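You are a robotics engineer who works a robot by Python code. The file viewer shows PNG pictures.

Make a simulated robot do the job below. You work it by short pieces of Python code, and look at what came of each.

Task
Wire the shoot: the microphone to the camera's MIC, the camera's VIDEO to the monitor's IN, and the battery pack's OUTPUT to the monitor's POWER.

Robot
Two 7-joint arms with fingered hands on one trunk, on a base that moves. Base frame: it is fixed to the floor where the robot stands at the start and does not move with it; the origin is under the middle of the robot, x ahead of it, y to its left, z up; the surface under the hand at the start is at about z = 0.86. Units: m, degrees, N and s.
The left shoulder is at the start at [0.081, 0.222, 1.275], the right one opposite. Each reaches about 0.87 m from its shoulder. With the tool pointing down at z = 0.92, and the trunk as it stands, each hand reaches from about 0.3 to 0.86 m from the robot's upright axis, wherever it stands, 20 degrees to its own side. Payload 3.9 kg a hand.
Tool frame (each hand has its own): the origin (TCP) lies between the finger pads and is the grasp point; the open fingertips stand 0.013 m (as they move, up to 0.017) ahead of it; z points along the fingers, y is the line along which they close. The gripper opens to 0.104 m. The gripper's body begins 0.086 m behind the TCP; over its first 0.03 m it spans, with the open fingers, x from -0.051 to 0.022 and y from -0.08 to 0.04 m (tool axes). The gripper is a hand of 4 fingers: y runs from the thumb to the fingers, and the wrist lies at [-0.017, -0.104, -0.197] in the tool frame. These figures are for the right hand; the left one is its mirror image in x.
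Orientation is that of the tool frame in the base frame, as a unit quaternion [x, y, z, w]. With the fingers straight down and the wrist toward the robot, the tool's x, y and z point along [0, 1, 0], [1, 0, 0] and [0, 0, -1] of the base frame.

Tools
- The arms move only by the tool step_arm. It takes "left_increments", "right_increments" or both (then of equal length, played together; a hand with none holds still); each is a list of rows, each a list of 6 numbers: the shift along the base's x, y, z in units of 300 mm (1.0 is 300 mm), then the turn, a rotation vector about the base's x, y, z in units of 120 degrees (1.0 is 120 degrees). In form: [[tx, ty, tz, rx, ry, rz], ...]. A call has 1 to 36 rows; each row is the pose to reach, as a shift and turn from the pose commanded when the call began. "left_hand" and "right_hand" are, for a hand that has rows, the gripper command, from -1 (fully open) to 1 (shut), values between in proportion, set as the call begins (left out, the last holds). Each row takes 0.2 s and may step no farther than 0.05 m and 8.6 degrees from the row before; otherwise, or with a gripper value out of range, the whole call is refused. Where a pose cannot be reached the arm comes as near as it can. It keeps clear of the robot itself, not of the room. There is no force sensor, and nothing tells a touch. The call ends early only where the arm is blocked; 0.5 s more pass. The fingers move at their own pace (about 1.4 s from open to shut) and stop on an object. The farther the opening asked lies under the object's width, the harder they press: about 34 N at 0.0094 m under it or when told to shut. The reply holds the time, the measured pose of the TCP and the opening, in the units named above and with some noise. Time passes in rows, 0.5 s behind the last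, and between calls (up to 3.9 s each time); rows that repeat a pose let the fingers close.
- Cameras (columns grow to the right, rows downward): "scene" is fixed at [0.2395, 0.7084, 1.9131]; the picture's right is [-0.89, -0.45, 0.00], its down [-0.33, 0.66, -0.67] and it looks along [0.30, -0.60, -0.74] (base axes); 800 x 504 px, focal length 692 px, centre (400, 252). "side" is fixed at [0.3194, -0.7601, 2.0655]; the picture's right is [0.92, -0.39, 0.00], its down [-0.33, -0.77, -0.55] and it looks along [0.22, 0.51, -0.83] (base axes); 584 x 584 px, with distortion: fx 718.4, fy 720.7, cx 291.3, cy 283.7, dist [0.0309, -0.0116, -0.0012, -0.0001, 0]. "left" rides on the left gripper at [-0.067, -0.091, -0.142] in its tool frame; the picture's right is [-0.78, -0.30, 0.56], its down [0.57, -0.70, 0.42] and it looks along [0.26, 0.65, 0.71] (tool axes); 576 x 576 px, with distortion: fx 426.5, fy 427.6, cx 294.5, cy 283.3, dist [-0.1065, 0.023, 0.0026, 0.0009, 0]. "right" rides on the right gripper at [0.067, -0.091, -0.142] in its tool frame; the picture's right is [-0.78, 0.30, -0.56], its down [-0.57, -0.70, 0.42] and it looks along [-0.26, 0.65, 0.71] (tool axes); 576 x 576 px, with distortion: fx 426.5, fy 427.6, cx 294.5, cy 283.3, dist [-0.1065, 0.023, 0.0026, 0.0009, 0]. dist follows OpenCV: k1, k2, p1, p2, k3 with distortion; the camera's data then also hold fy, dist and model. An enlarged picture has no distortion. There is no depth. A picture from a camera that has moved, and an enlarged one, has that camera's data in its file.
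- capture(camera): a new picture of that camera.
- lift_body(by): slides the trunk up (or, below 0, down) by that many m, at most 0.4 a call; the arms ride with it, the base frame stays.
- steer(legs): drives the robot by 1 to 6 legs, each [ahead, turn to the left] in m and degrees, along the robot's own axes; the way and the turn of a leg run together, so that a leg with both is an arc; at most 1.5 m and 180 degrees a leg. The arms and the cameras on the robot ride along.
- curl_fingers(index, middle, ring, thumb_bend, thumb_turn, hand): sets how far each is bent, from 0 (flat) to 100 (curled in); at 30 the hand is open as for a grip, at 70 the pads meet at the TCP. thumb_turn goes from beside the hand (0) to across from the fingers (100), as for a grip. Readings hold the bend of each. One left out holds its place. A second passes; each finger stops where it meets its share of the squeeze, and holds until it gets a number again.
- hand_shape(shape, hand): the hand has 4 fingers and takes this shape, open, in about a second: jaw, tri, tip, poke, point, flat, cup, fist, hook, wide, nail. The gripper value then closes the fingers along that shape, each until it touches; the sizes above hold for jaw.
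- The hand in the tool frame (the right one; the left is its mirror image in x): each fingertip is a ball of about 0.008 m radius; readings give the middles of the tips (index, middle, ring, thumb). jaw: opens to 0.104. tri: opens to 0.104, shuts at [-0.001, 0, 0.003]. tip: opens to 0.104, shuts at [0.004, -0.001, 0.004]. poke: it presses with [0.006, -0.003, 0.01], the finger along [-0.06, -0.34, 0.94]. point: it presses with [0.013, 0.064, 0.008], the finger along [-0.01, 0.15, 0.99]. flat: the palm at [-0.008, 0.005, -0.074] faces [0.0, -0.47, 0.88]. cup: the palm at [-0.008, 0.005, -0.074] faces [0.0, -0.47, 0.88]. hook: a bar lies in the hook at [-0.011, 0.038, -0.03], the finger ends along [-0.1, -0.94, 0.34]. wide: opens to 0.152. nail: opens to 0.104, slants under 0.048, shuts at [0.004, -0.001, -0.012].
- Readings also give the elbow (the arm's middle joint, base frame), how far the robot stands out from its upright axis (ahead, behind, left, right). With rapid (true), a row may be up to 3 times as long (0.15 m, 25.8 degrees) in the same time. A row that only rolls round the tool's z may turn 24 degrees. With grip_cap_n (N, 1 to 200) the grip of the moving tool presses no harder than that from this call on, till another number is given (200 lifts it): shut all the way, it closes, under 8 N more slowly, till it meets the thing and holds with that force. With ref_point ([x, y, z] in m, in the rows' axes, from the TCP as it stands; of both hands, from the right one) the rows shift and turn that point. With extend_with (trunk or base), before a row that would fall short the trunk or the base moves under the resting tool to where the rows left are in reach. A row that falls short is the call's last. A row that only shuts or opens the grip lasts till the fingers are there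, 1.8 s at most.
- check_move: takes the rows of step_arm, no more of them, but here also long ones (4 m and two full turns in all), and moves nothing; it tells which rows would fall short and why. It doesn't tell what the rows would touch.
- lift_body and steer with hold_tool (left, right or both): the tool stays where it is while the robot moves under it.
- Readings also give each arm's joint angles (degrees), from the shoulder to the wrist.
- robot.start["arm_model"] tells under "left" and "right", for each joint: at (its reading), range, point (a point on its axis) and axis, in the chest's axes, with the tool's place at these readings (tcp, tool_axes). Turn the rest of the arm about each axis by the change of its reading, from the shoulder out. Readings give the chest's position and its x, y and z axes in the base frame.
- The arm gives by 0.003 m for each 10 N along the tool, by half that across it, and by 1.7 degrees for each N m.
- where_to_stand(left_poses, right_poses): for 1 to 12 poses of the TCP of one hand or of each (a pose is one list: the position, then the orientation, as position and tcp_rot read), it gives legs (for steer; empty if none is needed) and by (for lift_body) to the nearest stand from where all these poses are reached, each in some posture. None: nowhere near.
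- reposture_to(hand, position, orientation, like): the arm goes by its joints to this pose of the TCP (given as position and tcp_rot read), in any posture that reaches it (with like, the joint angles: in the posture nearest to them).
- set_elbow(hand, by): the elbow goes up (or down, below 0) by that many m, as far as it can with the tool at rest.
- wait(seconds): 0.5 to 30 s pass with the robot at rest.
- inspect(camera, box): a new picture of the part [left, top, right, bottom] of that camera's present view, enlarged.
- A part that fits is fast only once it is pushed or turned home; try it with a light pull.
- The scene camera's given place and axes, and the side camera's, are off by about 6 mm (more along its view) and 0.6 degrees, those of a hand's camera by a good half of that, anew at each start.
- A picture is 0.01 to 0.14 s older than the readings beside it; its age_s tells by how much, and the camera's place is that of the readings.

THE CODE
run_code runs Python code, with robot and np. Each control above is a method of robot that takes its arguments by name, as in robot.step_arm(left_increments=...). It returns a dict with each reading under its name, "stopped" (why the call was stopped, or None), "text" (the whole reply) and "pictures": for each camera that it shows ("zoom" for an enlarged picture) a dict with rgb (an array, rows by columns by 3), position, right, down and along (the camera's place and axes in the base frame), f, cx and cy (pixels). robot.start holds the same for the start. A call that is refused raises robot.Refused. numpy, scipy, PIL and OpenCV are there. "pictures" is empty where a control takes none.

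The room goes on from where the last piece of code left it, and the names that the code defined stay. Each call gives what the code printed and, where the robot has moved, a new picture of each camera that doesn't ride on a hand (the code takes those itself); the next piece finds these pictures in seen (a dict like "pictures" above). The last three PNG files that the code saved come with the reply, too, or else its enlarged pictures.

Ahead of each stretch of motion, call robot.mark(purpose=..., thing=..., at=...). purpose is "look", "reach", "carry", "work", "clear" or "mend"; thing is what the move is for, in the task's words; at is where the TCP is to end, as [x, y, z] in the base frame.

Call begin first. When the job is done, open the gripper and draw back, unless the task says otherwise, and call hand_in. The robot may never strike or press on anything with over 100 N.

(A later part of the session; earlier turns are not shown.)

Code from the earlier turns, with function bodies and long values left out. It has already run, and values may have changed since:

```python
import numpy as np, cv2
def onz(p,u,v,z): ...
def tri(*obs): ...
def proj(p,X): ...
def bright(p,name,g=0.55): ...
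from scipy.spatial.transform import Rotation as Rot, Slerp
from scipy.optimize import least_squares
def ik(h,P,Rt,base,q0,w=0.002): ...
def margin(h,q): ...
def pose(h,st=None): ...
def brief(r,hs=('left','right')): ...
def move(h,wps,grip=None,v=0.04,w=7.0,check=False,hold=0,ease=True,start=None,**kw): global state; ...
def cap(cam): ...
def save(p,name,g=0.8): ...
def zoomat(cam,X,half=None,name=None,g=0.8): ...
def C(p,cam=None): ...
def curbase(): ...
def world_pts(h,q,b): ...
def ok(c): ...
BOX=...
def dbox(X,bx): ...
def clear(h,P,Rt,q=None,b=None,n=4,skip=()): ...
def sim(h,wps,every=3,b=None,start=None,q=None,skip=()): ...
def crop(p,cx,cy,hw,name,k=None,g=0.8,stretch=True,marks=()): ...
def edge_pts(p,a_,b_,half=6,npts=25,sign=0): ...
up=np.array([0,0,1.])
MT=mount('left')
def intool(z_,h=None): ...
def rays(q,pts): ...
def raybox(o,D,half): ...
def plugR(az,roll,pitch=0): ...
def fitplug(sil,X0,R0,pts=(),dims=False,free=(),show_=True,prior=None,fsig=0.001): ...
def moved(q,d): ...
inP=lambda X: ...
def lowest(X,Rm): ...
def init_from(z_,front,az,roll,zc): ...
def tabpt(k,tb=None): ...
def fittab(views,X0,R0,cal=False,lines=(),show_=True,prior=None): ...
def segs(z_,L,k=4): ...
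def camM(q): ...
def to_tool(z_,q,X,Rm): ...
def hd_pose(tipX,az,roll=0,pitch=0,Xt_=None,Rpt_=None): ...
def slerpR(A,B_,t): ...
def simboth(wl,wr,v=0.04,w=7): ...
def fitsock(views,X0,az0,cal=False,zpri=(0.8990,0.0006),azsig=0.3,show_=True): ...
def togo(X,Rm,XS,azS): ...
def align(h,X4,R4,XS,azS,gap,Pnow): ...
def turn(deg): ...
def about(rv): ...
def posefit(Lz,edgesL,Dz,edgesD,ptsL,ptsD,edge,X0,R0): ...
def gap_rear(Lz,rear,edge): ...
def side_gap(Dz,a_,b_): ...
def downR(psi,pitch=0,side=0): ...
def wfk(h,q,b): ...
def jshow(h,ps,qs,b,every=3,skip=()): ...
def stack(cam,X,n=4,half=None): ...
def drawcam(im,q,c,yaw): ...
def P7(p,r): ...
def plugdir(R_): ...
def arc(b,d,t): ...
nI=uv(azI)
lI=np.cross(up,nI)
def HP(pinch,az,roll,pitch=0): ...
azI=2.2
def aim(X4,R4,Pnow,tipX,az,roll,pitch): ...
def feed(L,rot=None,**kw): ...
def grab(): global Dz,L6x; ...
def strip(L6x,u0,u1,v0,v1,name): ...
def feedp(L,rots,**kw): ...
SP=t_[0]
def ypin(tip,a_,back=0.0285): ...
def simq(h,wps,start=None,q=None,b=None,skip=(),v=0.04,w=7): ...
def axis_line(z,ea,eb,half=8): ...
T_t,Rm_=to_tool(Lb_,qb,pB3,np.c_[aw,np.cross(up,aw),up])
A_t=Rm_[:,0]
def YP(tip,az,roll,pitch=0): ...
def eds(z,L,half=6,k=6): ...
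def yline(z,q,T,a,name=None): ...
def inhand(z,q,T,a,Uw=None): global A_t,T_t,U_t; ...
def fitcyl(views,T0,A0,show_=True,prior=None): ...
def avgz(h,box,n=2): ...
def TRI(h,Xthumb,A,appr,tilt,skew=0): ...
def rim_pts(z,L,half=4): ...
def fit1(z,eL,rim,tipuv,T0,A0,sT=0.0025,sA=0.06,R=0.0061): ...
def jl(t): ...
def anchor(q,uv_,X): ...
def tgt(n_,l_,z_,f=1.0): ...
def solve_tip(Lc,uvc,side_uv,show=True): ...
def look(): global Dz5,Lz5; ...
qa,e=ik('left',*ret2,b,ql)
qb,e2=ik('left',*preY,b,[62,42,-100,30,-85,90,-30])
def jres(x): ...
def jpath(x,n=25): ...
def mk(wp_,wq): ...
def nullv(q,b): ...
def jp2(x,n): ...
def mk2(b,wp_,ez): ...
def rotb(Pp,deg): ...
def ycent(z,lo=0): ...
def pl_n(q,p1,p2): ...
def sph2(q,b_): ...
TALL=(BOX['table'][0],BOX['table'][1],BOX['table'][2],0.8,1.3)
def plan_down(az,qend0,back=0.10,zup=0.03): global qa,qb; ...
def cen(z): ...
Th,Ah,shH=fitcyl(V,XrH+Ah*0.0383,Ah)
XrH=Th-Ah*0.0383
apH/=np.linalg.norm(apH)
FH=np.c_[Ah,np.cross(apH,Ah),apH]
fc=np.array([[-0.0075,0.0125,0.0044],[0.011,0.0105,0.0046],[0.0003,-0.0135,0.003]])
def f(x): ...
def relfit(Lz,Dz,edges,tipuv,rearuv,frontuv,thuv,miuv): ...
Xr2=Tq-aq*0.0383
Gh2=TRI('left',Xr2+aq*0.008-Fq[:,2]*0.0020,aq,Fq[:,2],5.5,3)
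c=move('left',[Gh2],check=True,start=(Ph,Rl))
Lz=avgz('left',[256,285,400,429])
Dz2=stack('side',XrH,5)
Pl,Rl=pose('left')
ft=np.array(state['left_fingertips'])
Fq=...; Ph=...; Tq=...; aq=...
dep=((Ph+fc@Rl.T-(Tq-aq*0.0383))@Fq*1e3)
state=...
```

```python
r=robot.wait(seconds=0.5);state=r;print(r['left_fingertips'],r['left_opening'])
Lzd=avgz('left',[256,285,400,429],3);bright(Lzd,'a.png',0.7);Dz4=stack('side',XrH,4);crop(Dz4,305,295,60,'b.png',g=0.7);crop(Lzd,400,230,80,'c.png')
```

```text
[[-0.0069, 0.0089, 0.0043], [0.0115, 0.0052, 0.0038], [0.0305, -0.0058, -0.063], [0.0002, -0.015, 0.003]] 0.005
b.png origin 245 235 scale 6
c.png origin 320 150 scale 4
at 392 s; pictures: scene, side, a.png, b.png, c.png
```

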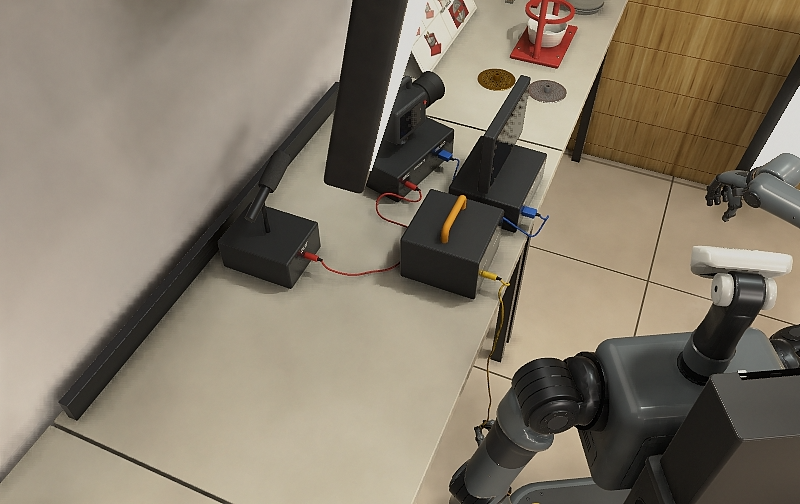

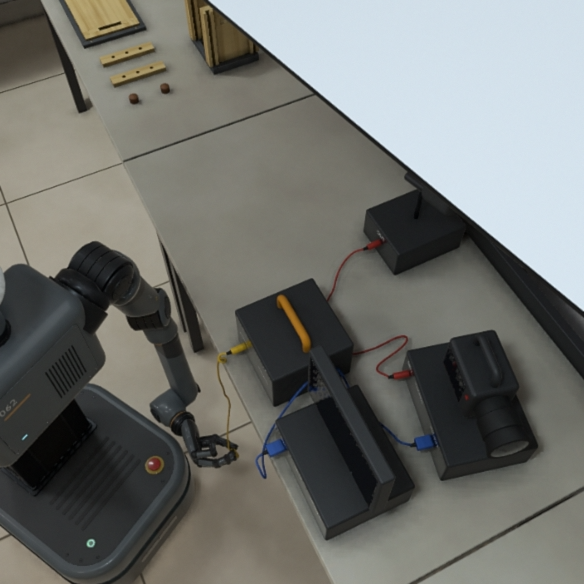

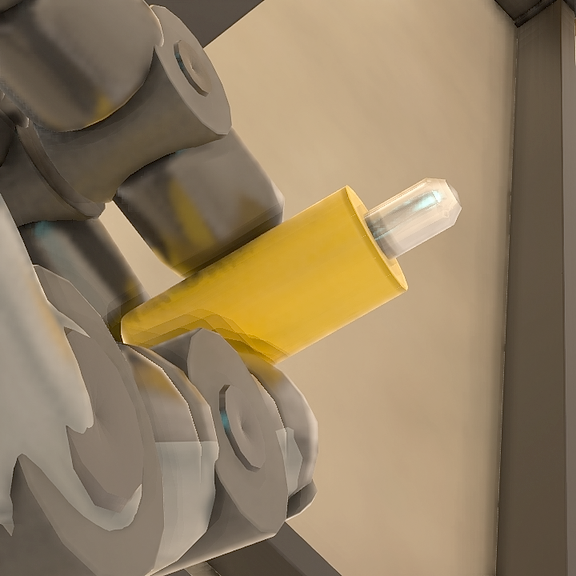

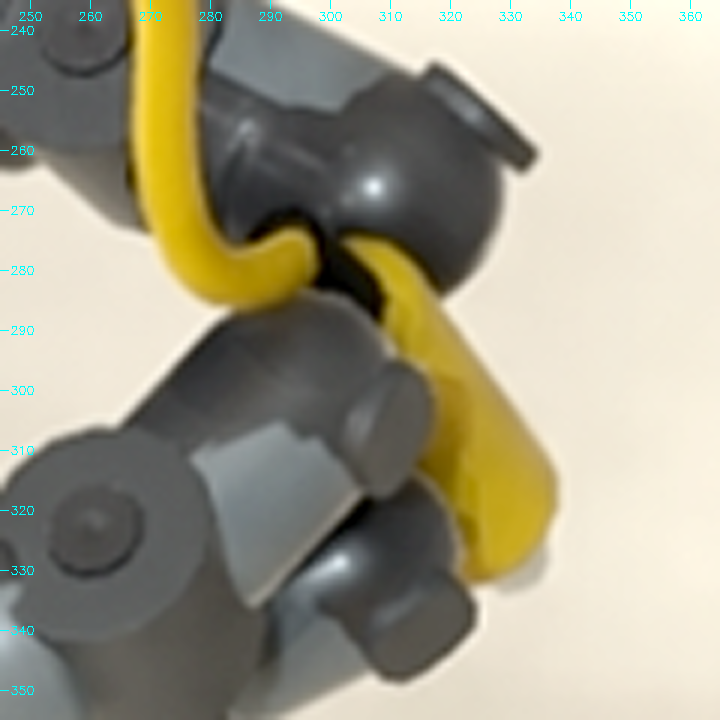

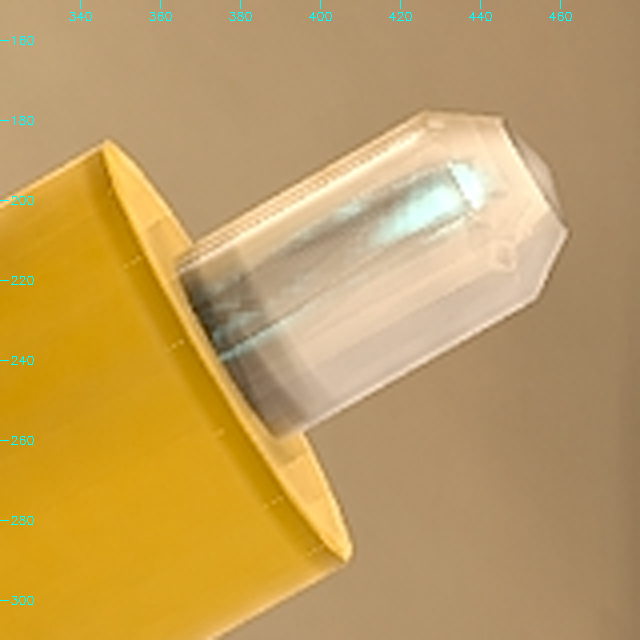

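```python
Pl,Rl=pose('left');q=C(Lzd);Pcam=q['position']-Rl@intool(Lzd)['position']
eB=eds(Lzd,[((215,259),(335,192)),((290,356),(395,297))])
rimB=[(346,193),(351,209),(359,228),(371,248),(384,266),(398,281),(355,193),(363,204),(400,267),(406,281)]
T_,a_=fit1(Lzd,eB,rimB,(453.5,193),Tq+(Pcam-Ph),aq,sT=0.0015);inhand(Lzd,q,T_,a_);print(T_t,A_t)
b=curbase();back=(np.array([0.350,-0.088,0.405]),Rl)
w=[(Pl+[-0.012,0.006,0.010],Rl),back];qk=sim('left',w,2);g=sph2(qk,b);print(sorted((round(float(dbox(X,(TALL[0],TALL[1],TALL[2],0.2,1.3))-rr),3),k) for k,(X,rr) in g[2].items())[:4])
c=move('left',w,check=True,v=0.018);assert ok(c)
robot.mark(purpose='carry',thing='yellow power plug to the monitor POWER',at=[float(x) for x in SP-nI*0.08])
r=move('left',w,v=0.018,grip=1,grip_cap_n=10);print(r['left_fingertips'])
Lze=avgz('left',[256,285,400,429],2);bright(Lze,'a.png',0.7);Dz4=stack('side',pose('left')[0],3);crop(Dz4,292,292,140,'b.png',g=0.7)
q_=np.array(r['left_joint angles']);g=sph2(q_,curbase());print(sorted((round(float(dbox(X,(TALL[0],TALL[1],TALL[2],0.2,1.3))-rr),3),k) for k,(X,rr) in g[2].items())[:4])
```

```text
rms 0.78 r 6.10 pin 9.26
in hand: skew 0.5 tilt 6.7 tips [[-24.2, 11.6, 2.5], [-31.2, -12.3, 2.5]]
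[-0.0306 -0.003   0.0093] [-0.9932 -0.0081  0.1159]
0 [ -10   25  -54   44 -137  -84   81] 0.0 elb [0.35 0.17 0.67] [(0.081, 'elbow', 'table'), (0.182, 'fore0.25', 'table'), (0.262, 'fore0.50', 'table')]
2 [ -18   28  -56   56 -137  -84   73] 0.0 elb [0.34 0.21 0.69] [(0.075, 'elbow', 'table'), (0.176, 'fore0.25', 'table'), (0.256, 'fore0.50', 'table')]
3 [ -19   28  -56   57 -137  -85   72] 0.0 elb [0.34 0.22 0.69] [(0.076, 'elbow', 'table'), (0.177, 'fore0.25', 'table'), (0.257, 'fore0.50', 'table')]
[(0.019, 'elbow'), (0.043, 'upper'), (0.054, 'fore0.25'), (0.065, 'fore0.50')]
7 rows: every row is in reach
left fingertips at the last pose, as now bent (base frame): [[0.349, -0.099, 0.399], [0.349, -0.094, 0.416], [0.297, -0.046, 0.422], [0.36, -0.077, 0.404]]
t 393.8 stopped None base [0.0649, 0.0239, -57.2] chest z 0.9421
  left [0.3493, -0.0885, 0.4052] [0.627, -0.141, 0.727, 0.241] open 0.0036 q [-19.0, 28.6, -57.0, 56.6, -136.3, -85.5, 72.5] elbow [0.3333, 0.2143, 0.6853]
[[-0.0069, 0.0089, 0.0043], [0.0115, 0.0052, 0.0038], [0.0295, -0.0055, -0.0642], [0.0002, -0.015, 0.003]]
b.png origin 152 152 scale 2
[(0.016, 'elbow'), (0.041, 'upper'), (0.051, 'fore0.25'), (0.06, 'tcp')]
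at 395 s; pictures: scene, side, a.png, b.png
```

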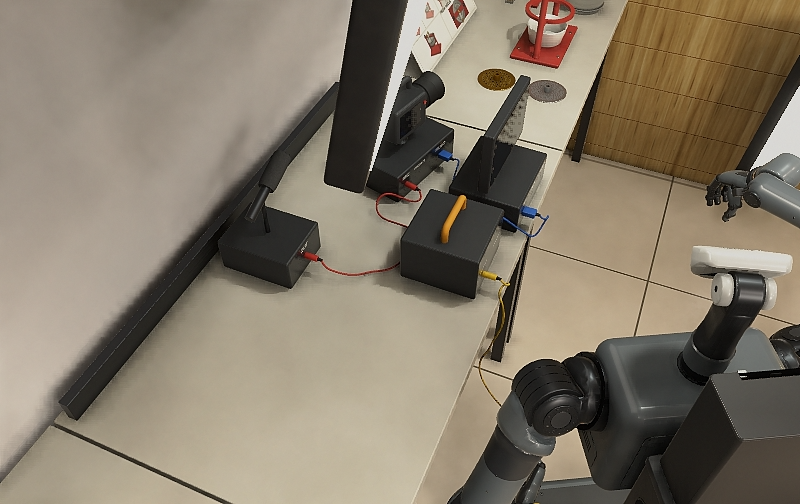

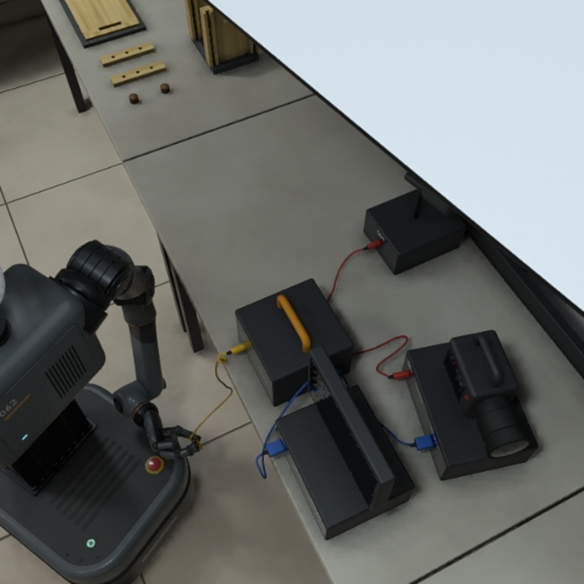

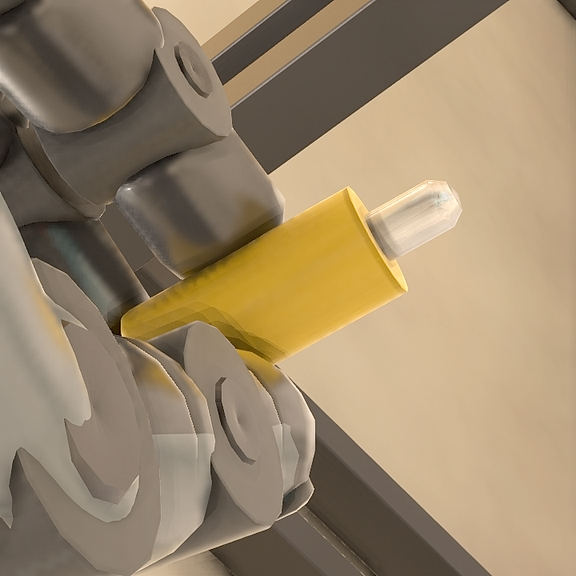

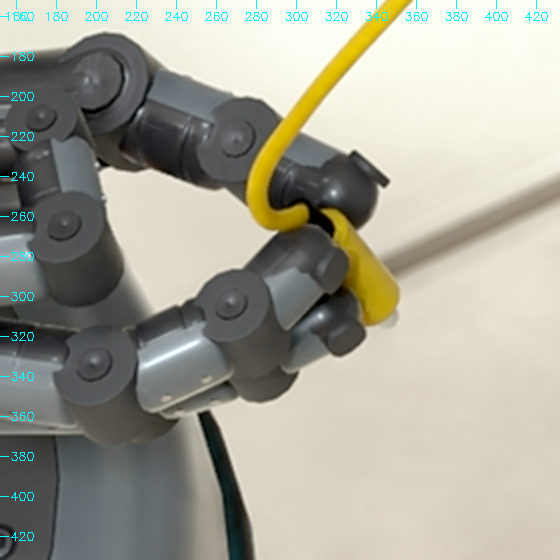

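```python
r=robot.lift_body(by=0.4);state=r;brief(r,('left',));print(r['left_fingertips'])
Lzf=avgz('left',[256,285,400,429],2);bright(Lzf,'a.png',0.7);Dq=zoomat('side',[0.40,-0.2,0.82],110,name='b.png',g=0.7);Sq=zoomat('scene',[0.42,-0.25,0.82],110,name='c.png',g=0.7)
```

```text
t 404.9 stopped None base [0.0649, 0.0239, -57.2] chest z 1.3363
  left [0.3494, -0.0881, 0.8041] [0.627, -0.141, 0.728, 0.241] open 0.0036 q [-20.1, 28.9, -55.6, 58.1, -137.6, -84.6, 72.6] elbow [0.3361, 0.2215, 1.0846]
[[-0.0069, 0.0089, 0.0043], [0.0115, 0.0052, 0.0038], [0.0295, -0.0055, -0.0642], [0.0002, -0.015, 0.003]]
at 406 s; pictures: scene, side, a.png, b.png, c.png
```

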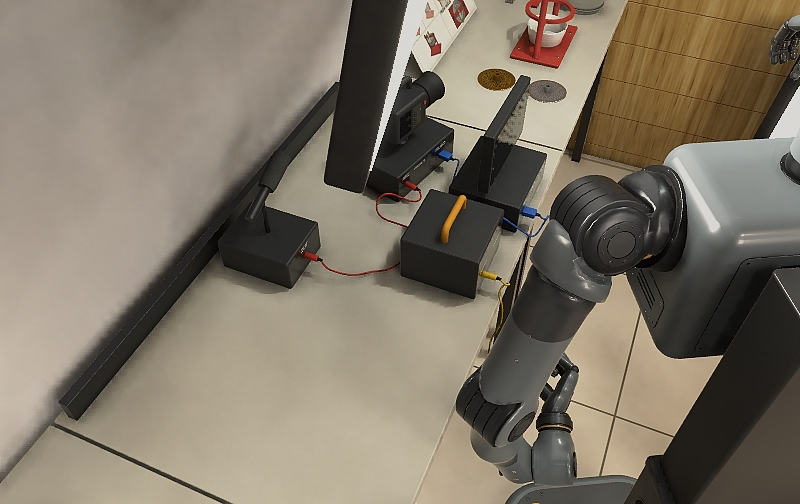

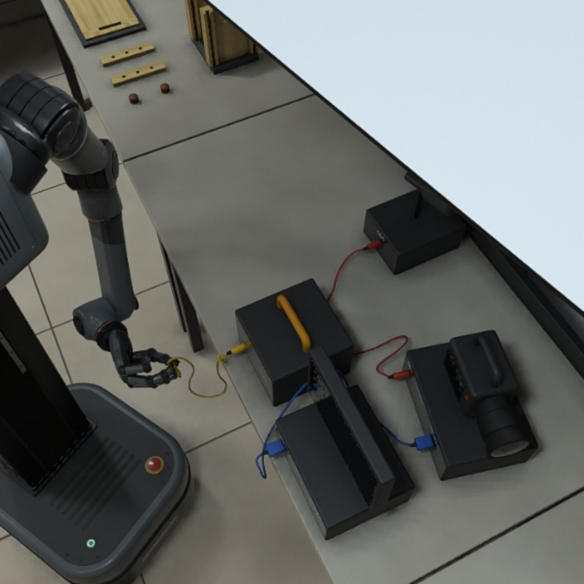

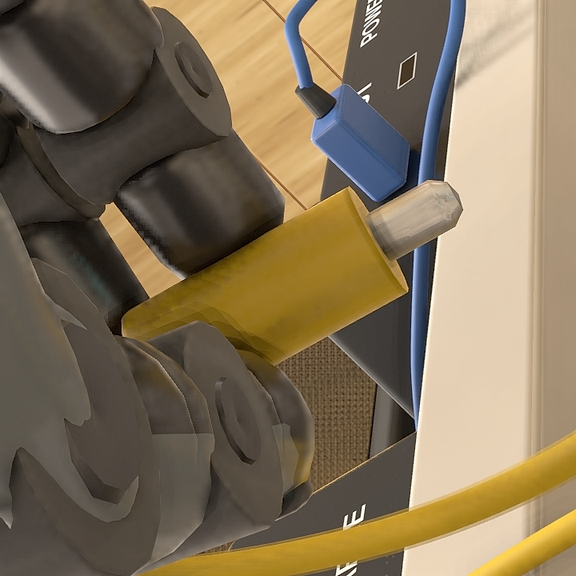

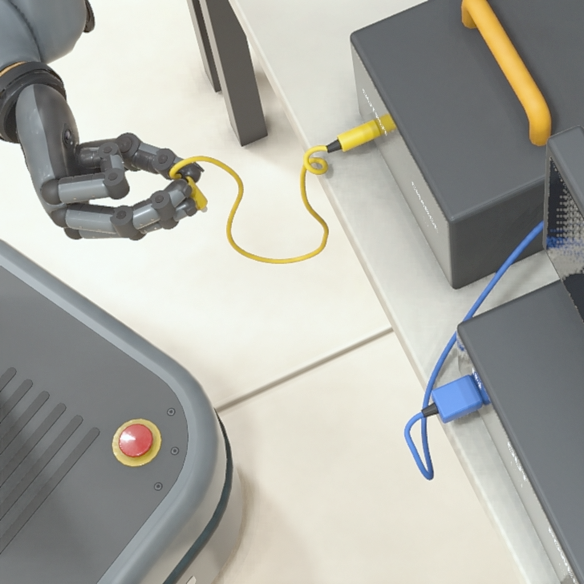

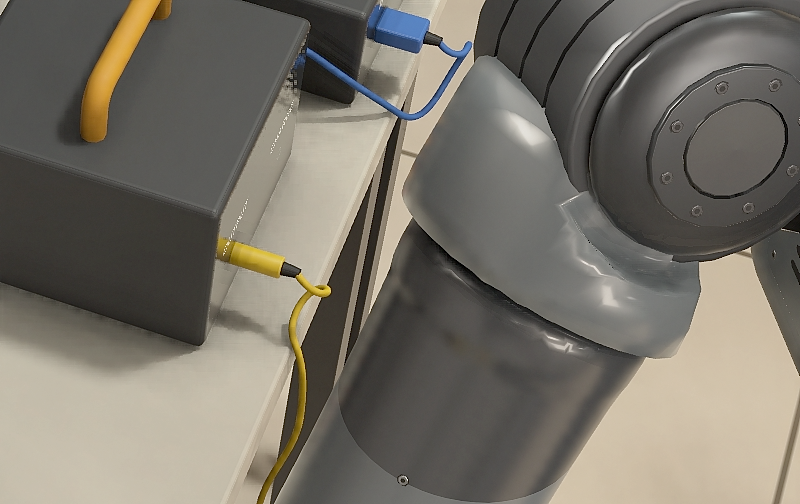

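```python
print(tri((C(Dq),407,432),(C(Sq),469,45)),tri((C(Dq),429,476),(C(Sq),420,114)),tri((C(Dq),423,412),(C(Sq),442,42)))
BOX['yel2']=([0.455,-0.149],3.5,[0.035,0.016],0.86,0.91);BOX['blue']=([0.445,-0.35],2,[0.04,0.03],0.84,0.91)
b=curbase();ql=np.array(state['left_joint angles']);Pl,Rl=pose('left');RP=-47
preP=YP(SP-nI*0.06,azI,RP);print(np.round(preP[0],3),'cam',np.round(preP[0]+preP[1]@MT[0],3),clear('left',*YP(SP+nI*0.0095,azI,RP),None,None,6))
def plan_up(qend0,x0=None):
    global qa,qb
    qa=ql.copy();qb,e=ik('left',*preP,b,qend0)
    def jres(x):
        Q=jp2(x,15);G=[sph2(q,b) for q in Q];P_=np.array([g[0] for g in G]);R_=Rot.from_matrix(np.array([g[1] for g in G]))
        out=[np.diff(P_,axis=0).ravel()/0.02,(R_[1:]*R_[:-1].inv()).as_rotvec().ravel()/np.radians(10),np.diff(Q,axis=0).ravel()/25,(P_[-1]-preP[0])/0.001,Rot.from_matrix(G[-1][1]@preP[1].T).as_rotvec()/0.005]
        pen=[nullv((Q[i]+Q[i+1])/2,b)@(Q[i+1]-Q[i])/0.8 for i in range(len(Q)-1)]
        for q,g in zip(Q[1:-1],G[1:-1]):
            S=list(g[2].values())+[(g[0]+g[1]@T_t,0.005)]
            d=min(dbox(X,BOX[bn])-rr for X,rr in S for bn in('bat','table','mon','scr','blue','yel2'));pen+=[max(0,0.038-d)/0.004,max(0,10-margin('left',q))/1.5,max(0,g[2]['elbow'][0][2]-1.32)/0.005]
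        return np.concatenate(out+[pen])
    s=least_squares(jres,np.zeros(28) if x0 is None else x0,x_scale=10,max_nfev=25);Q=jp2(s.x,41);F=[wfk('left',q,b) for q in Q]
    print('cost %.0f'%s.cost,'length %.2f'%np.linalg.norm(np.diff([f[0] for f in F],axis=0),axis=1).sum())
    for q,(p,r_) in list(zip(Q,F))[::5]: print('  ',np.round(q).astype(int),np.round(p,3),'A',np.round(r_@A_t,2),'z',np.round(r_[:,2],2),'elb',np.round(world_pts('left',q,b)[3],2),clear('left',p,r_,q,b,1))
    return Q,F
up1=plan_up([60,28,-72,67,-119,70,22])
```

```text
(array([ 0.4263, -0.356 ,  0.8975]), [0.001, 0.001]) (array([ 0.4417, -0.3632,  0.8232]), [0.0051, 0.0051]) (array([ 0.4404, -0.3487,  0.9001]), [0.0007, 0.0007])
[ 0.389 -0.472  0.902] cam [ 0.438 -0.426  1.07 ] [(0.005, 'idxpip', 'mon'), (0.013, 'knuck', 'mon'), (0.018, 'knuck', 'blue'), (0.018, 'ringk', 'blue'), (0.02, 'hcam', 'scr'), (0.024, 'idxpip', 'blue')]
cost 29 length 0.46
   [ -20   29  -56   58 -138  -85   73] [ 0.354 -0.083  0.803] A [ 0.2  -0.22 -0.95] z [ 0.85 -0.5   0.17] elb [0.34 0.22 1.08] [(0.071, 'fore0.70', 'table')]
   [ -17   35  -58   71 -139  -69   64] [ 0.332 -0.14   0.818] A [ 0.24 -0.14 -0.96] z [ 0.73 -0.66  0.16] elb [0.37 0.22 1.09] [(0.053, 'fore0.70', 'table')]
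   [ -15   40  -59   84 -138  -49   52] [ 0.309 -0.186  0.837] A [ 0.36 -0.03 -0.93] z [ 0.6  -0.79  0.13] elb [0.39 0.23 1.11] [(0.053, 'fore0.85', 'table')]
   [ -13   44  -56   97 -133  -25   39] [ 0.29  -0.234  0.86 ] A [ 0.49  0.07 -0.87] z [ 0.45 -0.89  0.04] elb [0.41 0.23 1.11] [(0.057, 'j6', 'table')]
   [  -7   44  -51  105 -129    2   33] [ 0.275 -0.286  0.881] A [ 0.59  0.11 -0.8 ] z [ 0.24 -0.97 -0.1 ] elb [0.44 0.2  1.11] [(0.037, 'j6', 'yel2')]
   [   5   40  -48  105 -128   28   35] [ 0.28  -0.34   0.891] A [ 0.68  0.15 -0.71] z [ 0.09 -0.96 -0.28] elb [0.46 0.14 1.1 ] [(0.041, 'hcam', 'yel2')]
   [  21   35  -48   96 -129   50   38] [ 0.309 -0.395  0.894] A [ 0.8   0.22 -0.55] z [ 0.07 -0.89 -0.46] elb [0.47 0.05 1.11] [(0.066, 'thumb', 'blue')]
   [  36   29  -51   83 -132   65   35] [ 0.347 -0.441  0.896] A [ 0.93  0.2  -0.3 ] z [ 0.11 -0.8  -0.59] elb [ 0.48 -0.03  1.14] [(0.056, 'idxpip', 'blue')]
   [  50   23  -56   69 -134   77   23] [ 0.389 -0.472  0.902] A [ 1.    0.04 -0.  ] z [ 0.14 -0.71 -0.69] elb [ 0.47 -0.09  1.18] [(0.025, 'knuck', 'blue')]
at 406 s; pictures: none, as the robot has not moved
```

```python
Q,F=up1;wu=F[4:-1:4]+[preP]
qp=simq('left',wu,v=0.025,w=6);c=move('left',wu,check=True,v=0.025,w=6);assert ok(c)
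robot.mark(purpose='carry',thing='yellow power plug to the monitor POWER',at=[float(x) for x in preP[0]])
r=move('left',wu,v=0.025,w=6);print(r['left_fingertips'])
Lz3=avgz('left',[256,285,400,429],3);bright(Lz3,'a.png',0.7);Lf=cap('left');Lf['cam']='left';save(Lf,'b.png',0.6)
Dz=stack('side',SP-nI*0.03,5);bright(Dz,'c.png',0.6)
```

```text
24 rows; end [  50   23  -57   68 -133   76   23] elbow max z 1.18 margin 24 err 0.0000 [(0.025, 'knuck', 'blue'), (0.032, 'j6', 'yel2'), (0.052, 'fore0.70', 'table'), (0.057, 'fore0.85', 'bat'), (0.07, 'fore0.70', 'scr')]
24 rows: every row is in reach
left fingertips at the last pose, as now bent (base frame): [[0.396, -0.467, 0.894], [0.379, -0.472, 0.895], [0.351, -0.434, 0.949], [0.39, -0.484, 0.912]]
t 415.5 stopped None base [0.0649, 0.0239, -57.2] chest z 1.3403
  left [0.3905, -0.4728, 0.9027] [-0.042, 0.919, -0.388, 0.059] open 0.0034 q [49.1, 24.1, -56.5, 69.0, -133.2, 76.0, 22.7] elbow [0.4698, -0.093, 1.1814]
[[-0.0069, 0.0089, 0.0043], [0.0115, 0.0052, 0.0038], [0.0295, -0.0055, -0.0642], [0.0002, -0.015, 0.003]]
at 416 s; pictures: scene, side, a.png, b.png, c.png
```

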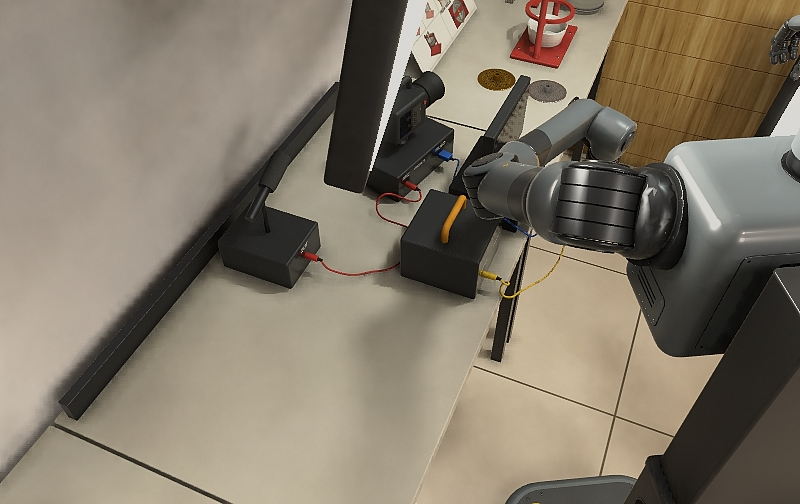

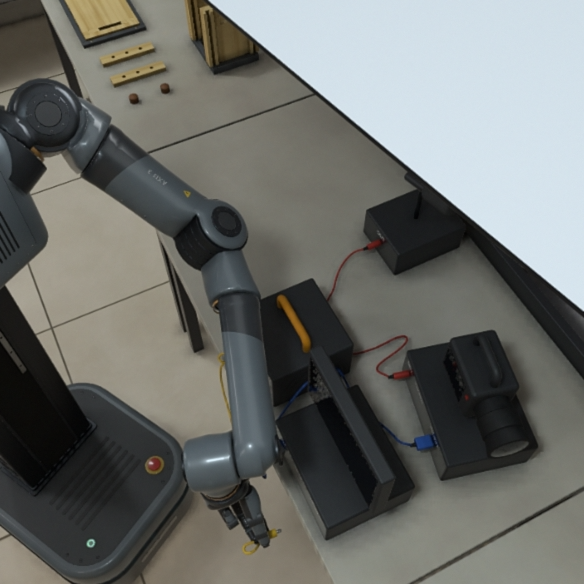

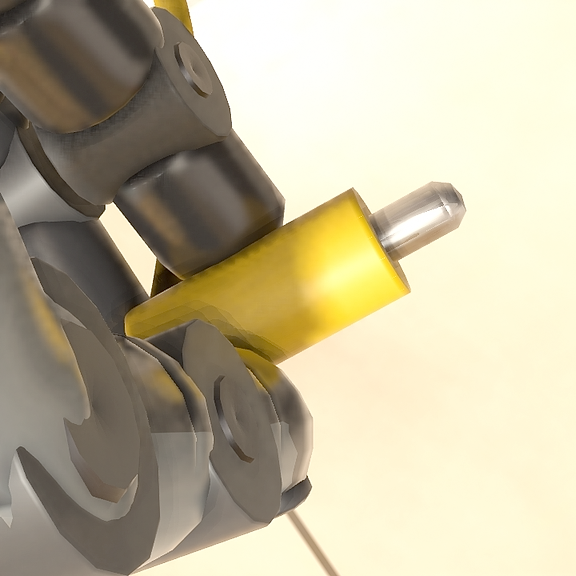

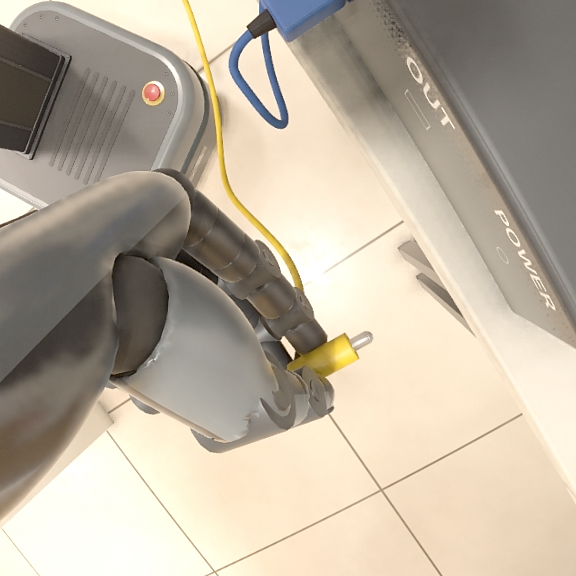

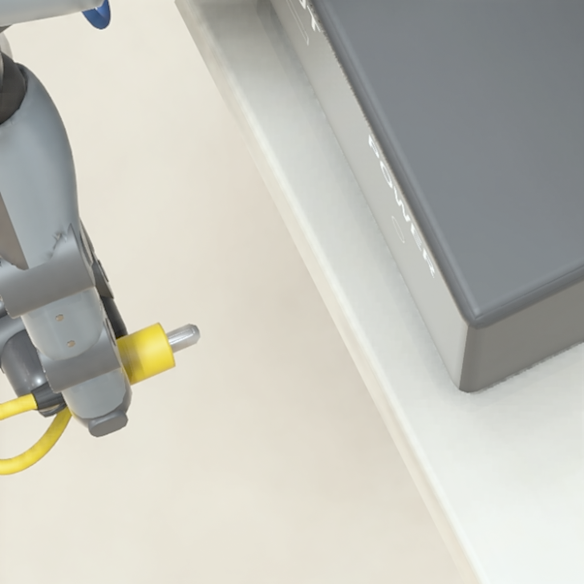

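```python
Ls=stack('left',SP,4,half=48);crop(Ls,300,280,110,'a.png',g=1.0);print(proj(C(Ls),SP),proj(C(Dz),SP))
crop(Dz,165,350,50,'b.png');crop(Dz,400,230,45,'c.png',g=1.0)
b=curbase();qh,e=ik('left',*YP(SP+nI*0.0095,azI,RP),b,np.array(state['left_joint angles']));print(np.round(qh),clear('left',*YP(SP+nI*0.0095,azI,RP),qh,b,10))
```

```text
a.png origin 190 170 scale 3
[310.5673 236.3076] [397.4895 234.356 ]
b.png origin 115 300 scale 7
c.png origin 355 185 scale 8
[  49.   28.  -54.   64. -130.   73.   14.] [(0.005, 'idxpip', 'mon'), (0.013, 'knuck', 'mon'), (0.018, 'knuck', 'blue'), (0.018, 'ringk', 'blue'), (0.02, 'hcam', 'scr'), (0.02, 'j6', 'scr'), (0.022, 'fore0.85', 'scr'), (0.024, 'fore0.70', 'scr'), (0.024, 'idxpip', 'blue'), (0.027, 'idxpip', 'table')]
at 416 s; pictures: a.png, b.png, c.png
```

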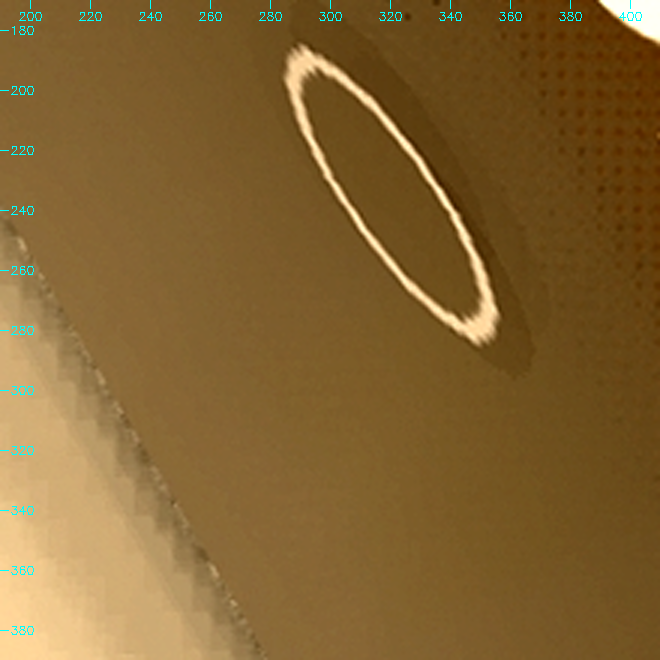

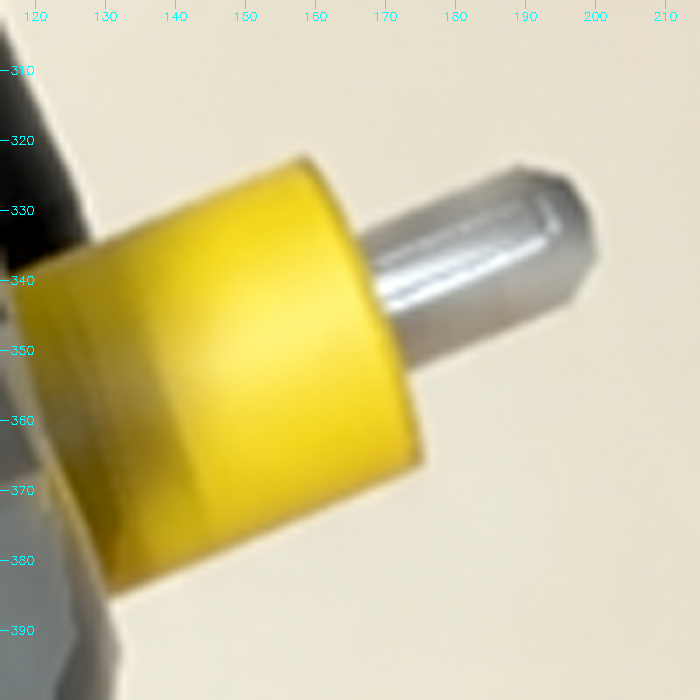

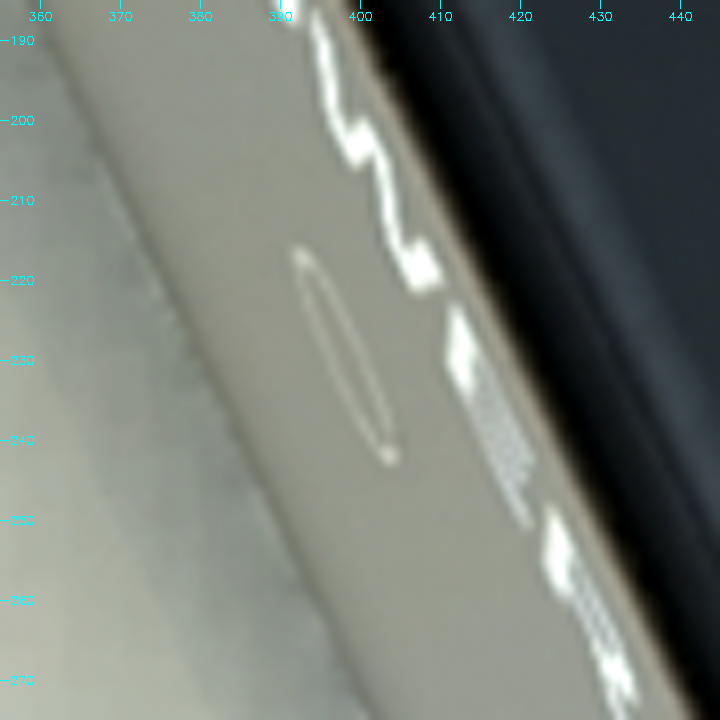

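```python
crop(Lz3,405,235,80,'a.png')
Lc0=stack('left',np.array([0.485,-0.505,0.93]),3,half=48);bright(Lc0,'b.png',0.6);print(proj(C(Lf),[0.485,-0.505,0.93]),proj(C(Lf),[0.548,-0.52,0.93]))
```

```text
a.png origin 325 155 scale 4
[584.7076 339.3376] [777.0845 285.7769]
at 416 s; pictures: a.png, b.png
```

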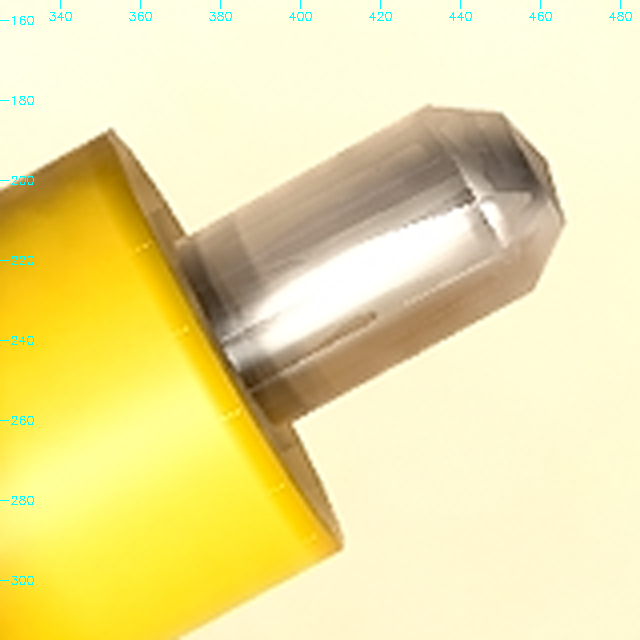

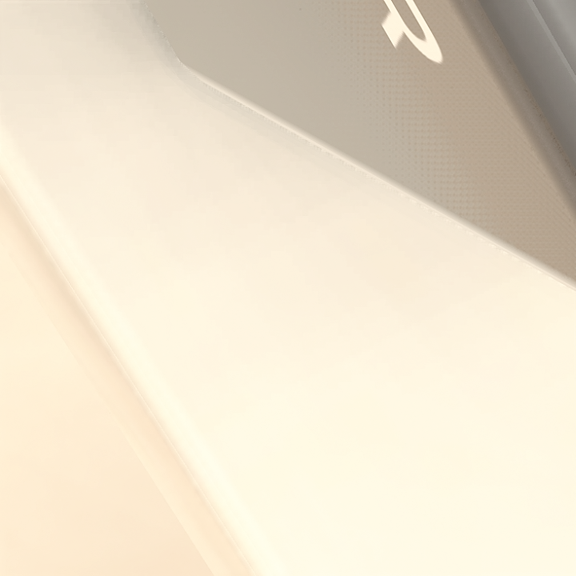

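```python
FP=np.c_[nI,lI,up];FI=FP.copy()
qs=anchor(C(Dz),(398,229.5),SP);dl=anchor(C(Ls),(320.5,234.5),SP)['position']-C(Ls)['position'];print('side shift',(qs['position']-C(Dz)['position'])*1e3,'left shift',dl*1e3)
qL=moved(C(Lz3),dl);Pl,Rl=pose('left')
eL3=eds(Lz3,[((290,220),(343,192)),((295,354),(398,298))]);eD=eds(Dz,[((131,334),(155,323.5)),((134,384),(171,368.5))],half=4,k=6)
print('tri',tri((qL,458,197),(qs,199,331)))
Tn,an,sh=fitcyl([(qL,eL3,0.6e-4,(458,197),1.5,1e-5),(qs,eD,1.2e-4,(199,331),0.6,1e-5)],Pl+Rl@T_t,Rl@A_t)
print('tip from socket (n,l,z) mm',np.round((Tn-SP)@FP*1e3,2));old=(T_t.copy(),A_t.copy());inhand(Lz3,qL,Tn,an);print(T_t,A_t,old)
rim3=[(353,194),(358,210),(367,230),(378,250),(391,268),(403,283),(360,195),(367,207),(403,270),(408,282)]
T1,a1=fit1(Lz3,eL3,rim3,(458,197),Tn-dl,an);print('single view',np.round((T1+dl-SP)@FP*1e3,2),np.degrees(np.arctan2(a1[1],a1[0])),np.degrees(np.arcsin(a1[2])))
print('commanded',preP[0],'reading',Pl,'cam-implied',qL['position']-Rl@intool(Lz3)['position'])
# the face's own direction, from its bottom edge in the side picture
ed=edge_pts(Dz,(315,85),(455,375),half=5,npts=12);E=np.array([onz(qs,u,v,0.8597) for u,v in ed]);pf=np.polyfit(E[:,1],E[:,0],1);print('face az',-np.degrees(np.arctan(pf[0])))
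```

```text
side shift [-0.6086 -1.0446 -0.3443] left shift [-0.5582  0.1609 -0.1942]
tri (array([ 0.4216, -0.4779,  0.8989]), [0.0, 0.0])
tip [ 0.4216 -0.4779  0.899 ] az 0.1 pitch -3.1 rms 0.16 shifts [[-0.0, 0.0, 0.0], [0.0, -0.0, -0.0]] radii [6.08 6.07]
tip from socket (n,l,z) mm [-59.65  -1.09  -1.11]
in hand: skew -0.4 tilt 10.3 tips [[-24.2, 11.7, 2.4], [-31.6, -12.1, 2.4]]
[-0.0304 -0.0027  0.011 ] [-0.984   0.0064  0.1781] (array([-0.0306, -0.003 ,  0.0093]), array([-0.9932, -0.0081,  0.1159]))
rms 0.60 r 6.12 pin 9.20
single view [-59.61  -1.26  -1.82] 0.5813699559846175 -1.7219942330525513
commanded [ 0.3895 -0.472   0.9021] reading [ 0.3905 -0.4728  0.9027] cam-implied [ 0.39   -0.4715  0.9022]
face az 2.074281089643387
at 416 s; pictures: none, as the robot has not moved
```

```python
Pl,Rl=pose('left');dR=Rot.from_rotvec(np.radians(-2.4*lI+1.8*up)).as_matrix();lev=Rl@T_t
def tgt(n_,l_,z_,f=1.0):
    R_=slerpR(np.eye(3),dR,f);return (Pl+FP@np.array([n_,l_,z_])*1e-3+lev-R_@lev,R_@Rl)
w=[tgt(20,1.1,1.3,1),tgt(39.5,1.1,1.3,1)]
c=move('left',w,check=True,v=0.012);assert ok(c)
r=move('left',w,v=0.012);print(r['left_fingertips']);print('moved',(pose('left')[0]-Pl)@FP*1e3,'asked',(w[-1][0]-Pl)@FP*1e3)
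Dz4=stack('side',SP-nI*0.03,5);Lf4=cap('left');Lf4['cam']='left';save(Lf4,'b.png',0.6);Lz4=avgz('left',[256,285,400,429],2)
Ls4=stack('left',SP,4,half=48);crop(Ls4,300,270,110,'c.png',g=1.0)
crop(Dz4,355,250,60,'a.png',g=0.9)
```

```text
5 rows: every row is in reach
left fingertips at the last pose, as now bent (base frame): [[0.436, -0.466, 0.894], [0.418, -0.47, 0.895], [0.387, -0.433, 0.947], [0.429, -0.483, 0.912]]
t 416.9 stopped None base [0.0649, 0.0239, -57.2] chest z 1.3403
  left [0.428, -0.4707, 0.9028] [-0.049, 0.917, -0.388, 0.083] open 0.0034 q [49.6, 26.4, -56.4, 67.6, -133.5, 75.4, 21.8] elbow [0.4796, -0.0883, 1.1862]
[[-0.0069, 0.0089, 0.0043], [0.0115, 0.0052, 0.0038], [0.0295, -0.0055, -0.0642], [0.0002, -0.015, 0.003]]
moved [37.553   0.6589  0.1   ] asked [39.1765  0.1071 -0.0239]
c.png origin 190 160 scale 3
a.png origin 295 190 scale 6
at 417 s; pictures: scene, side, b.png, c.png, a.png
```

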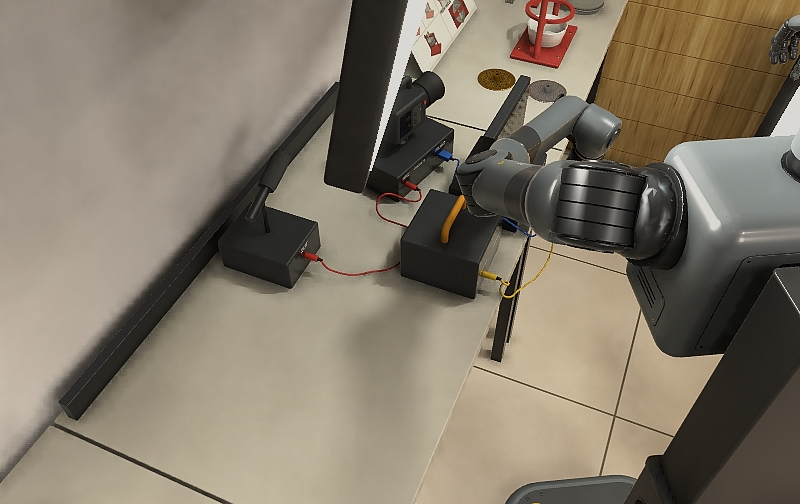

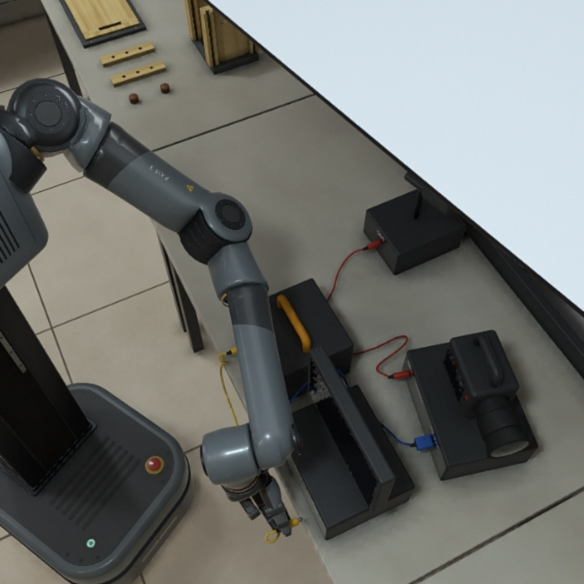

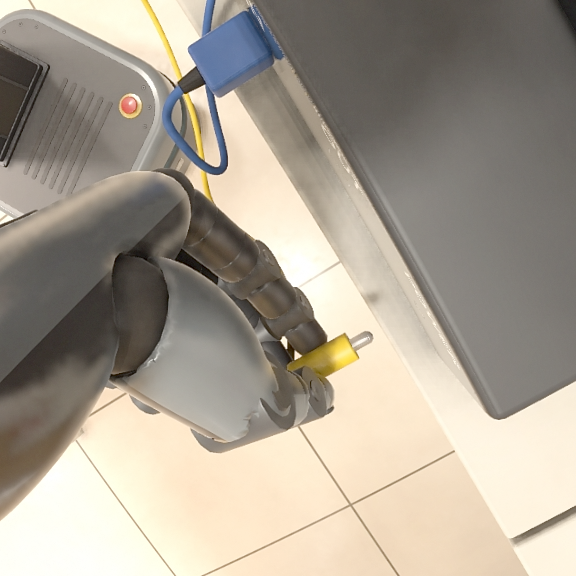

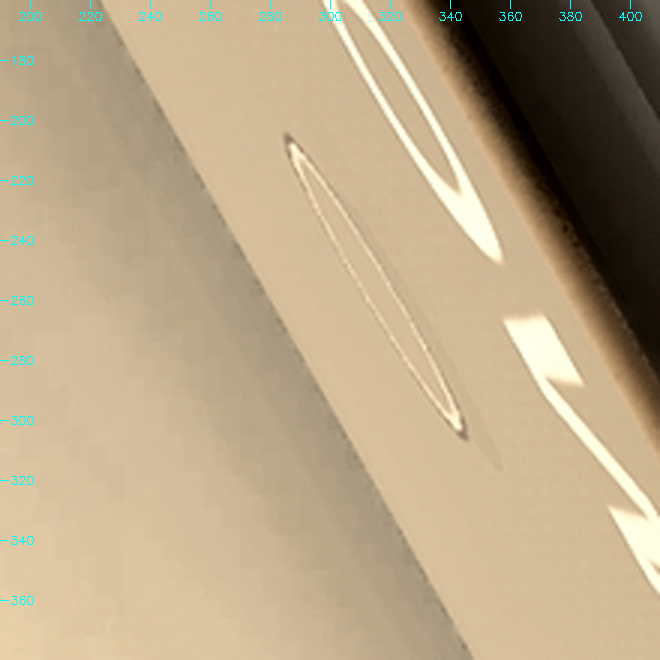

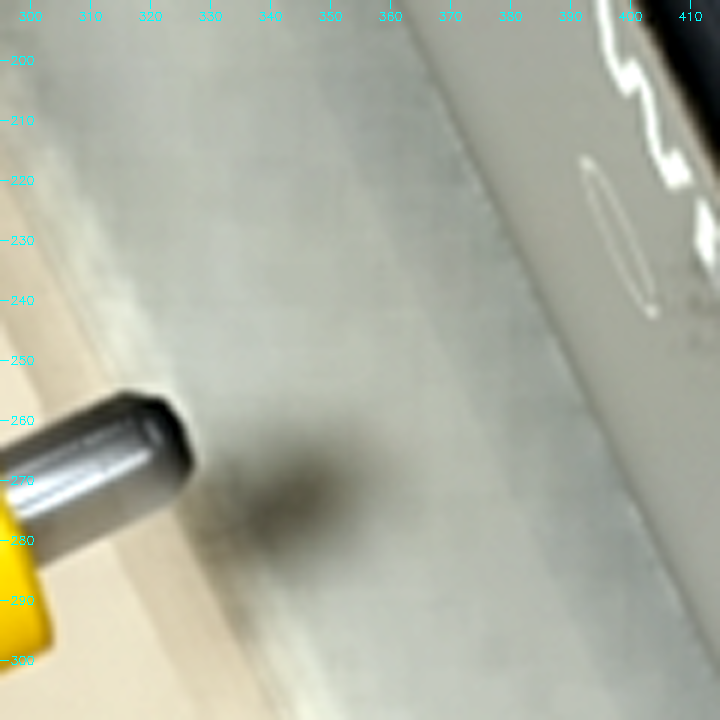

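```python
dl4=anchor(C(Ls4),(315.5,255.2),SP)['position']-C(Ls4)['position'];qL4=moved(C(Lz4),dl4);print(dl4*1e3)
eL4=eds(Lz4,[((290,220),(343,192)),((295,354),(398,298))]);print('edge change px',(eL4-eL3)[[0,5,6,11]].round(2).tolist())
eD4=eds(Dz4,[((258,265),(282,254.5)),((261,315),(298,299.5))],half=5,k=6)
Pl,Rl=pose('left')
Tn,an,sh=fitcyl([(qL4,eL4,0.6e-4,(458,197),1.5,1e-5),(qs,eD4,1.2e-4,(325.5,262),0.6,1e-5)],Pl+Rl@T_t,Rl@A_t)
e4=(Tn-SP)@FP*1e3;print('tip from socket (n,l,z) mm',e4.round(2));old=T_t.copy();inhand(Lz4,qL4,Tn,an);print(T_t,old)
Lc0=stack('left',onz(moved(C(Lf4),dl4),499,414,0.93),3,half=48);crop(Lc0,288,288,120,'a.png');crop(Dz4,290,285,55,'b.png')
```

```text
[-0.1861  1.1612 -0.3427]
edge change px [[-0.01, -0.03], [0.0, 0.0], [-0.0, -0.0], [0.0, 0.01]]
tip [ 0.4597 -0.4748  0.9001] az 1.8 pitch -0.3 rms 0.17 shifts [[0.0, -0.0, 0.0], [-0.0, 0.0, -0.0]] radii [6.07 6.06]
tip from socket (n,l,z) mm [-21.49   0.6   -0.02]
in hand: skew -0.1 tilt 9.8 tips [[-24.3, 12.0, 2.0], [-31.6, -11.9, 2.0]]
[-0.0306 -0.0031  0.0104] [-0.0304 -0.0027  0.011 ]
a.png origin 168 168 scale 3
b.png origin 235 230 scale 6
at 417 s; pictures: a.png, b.png
```

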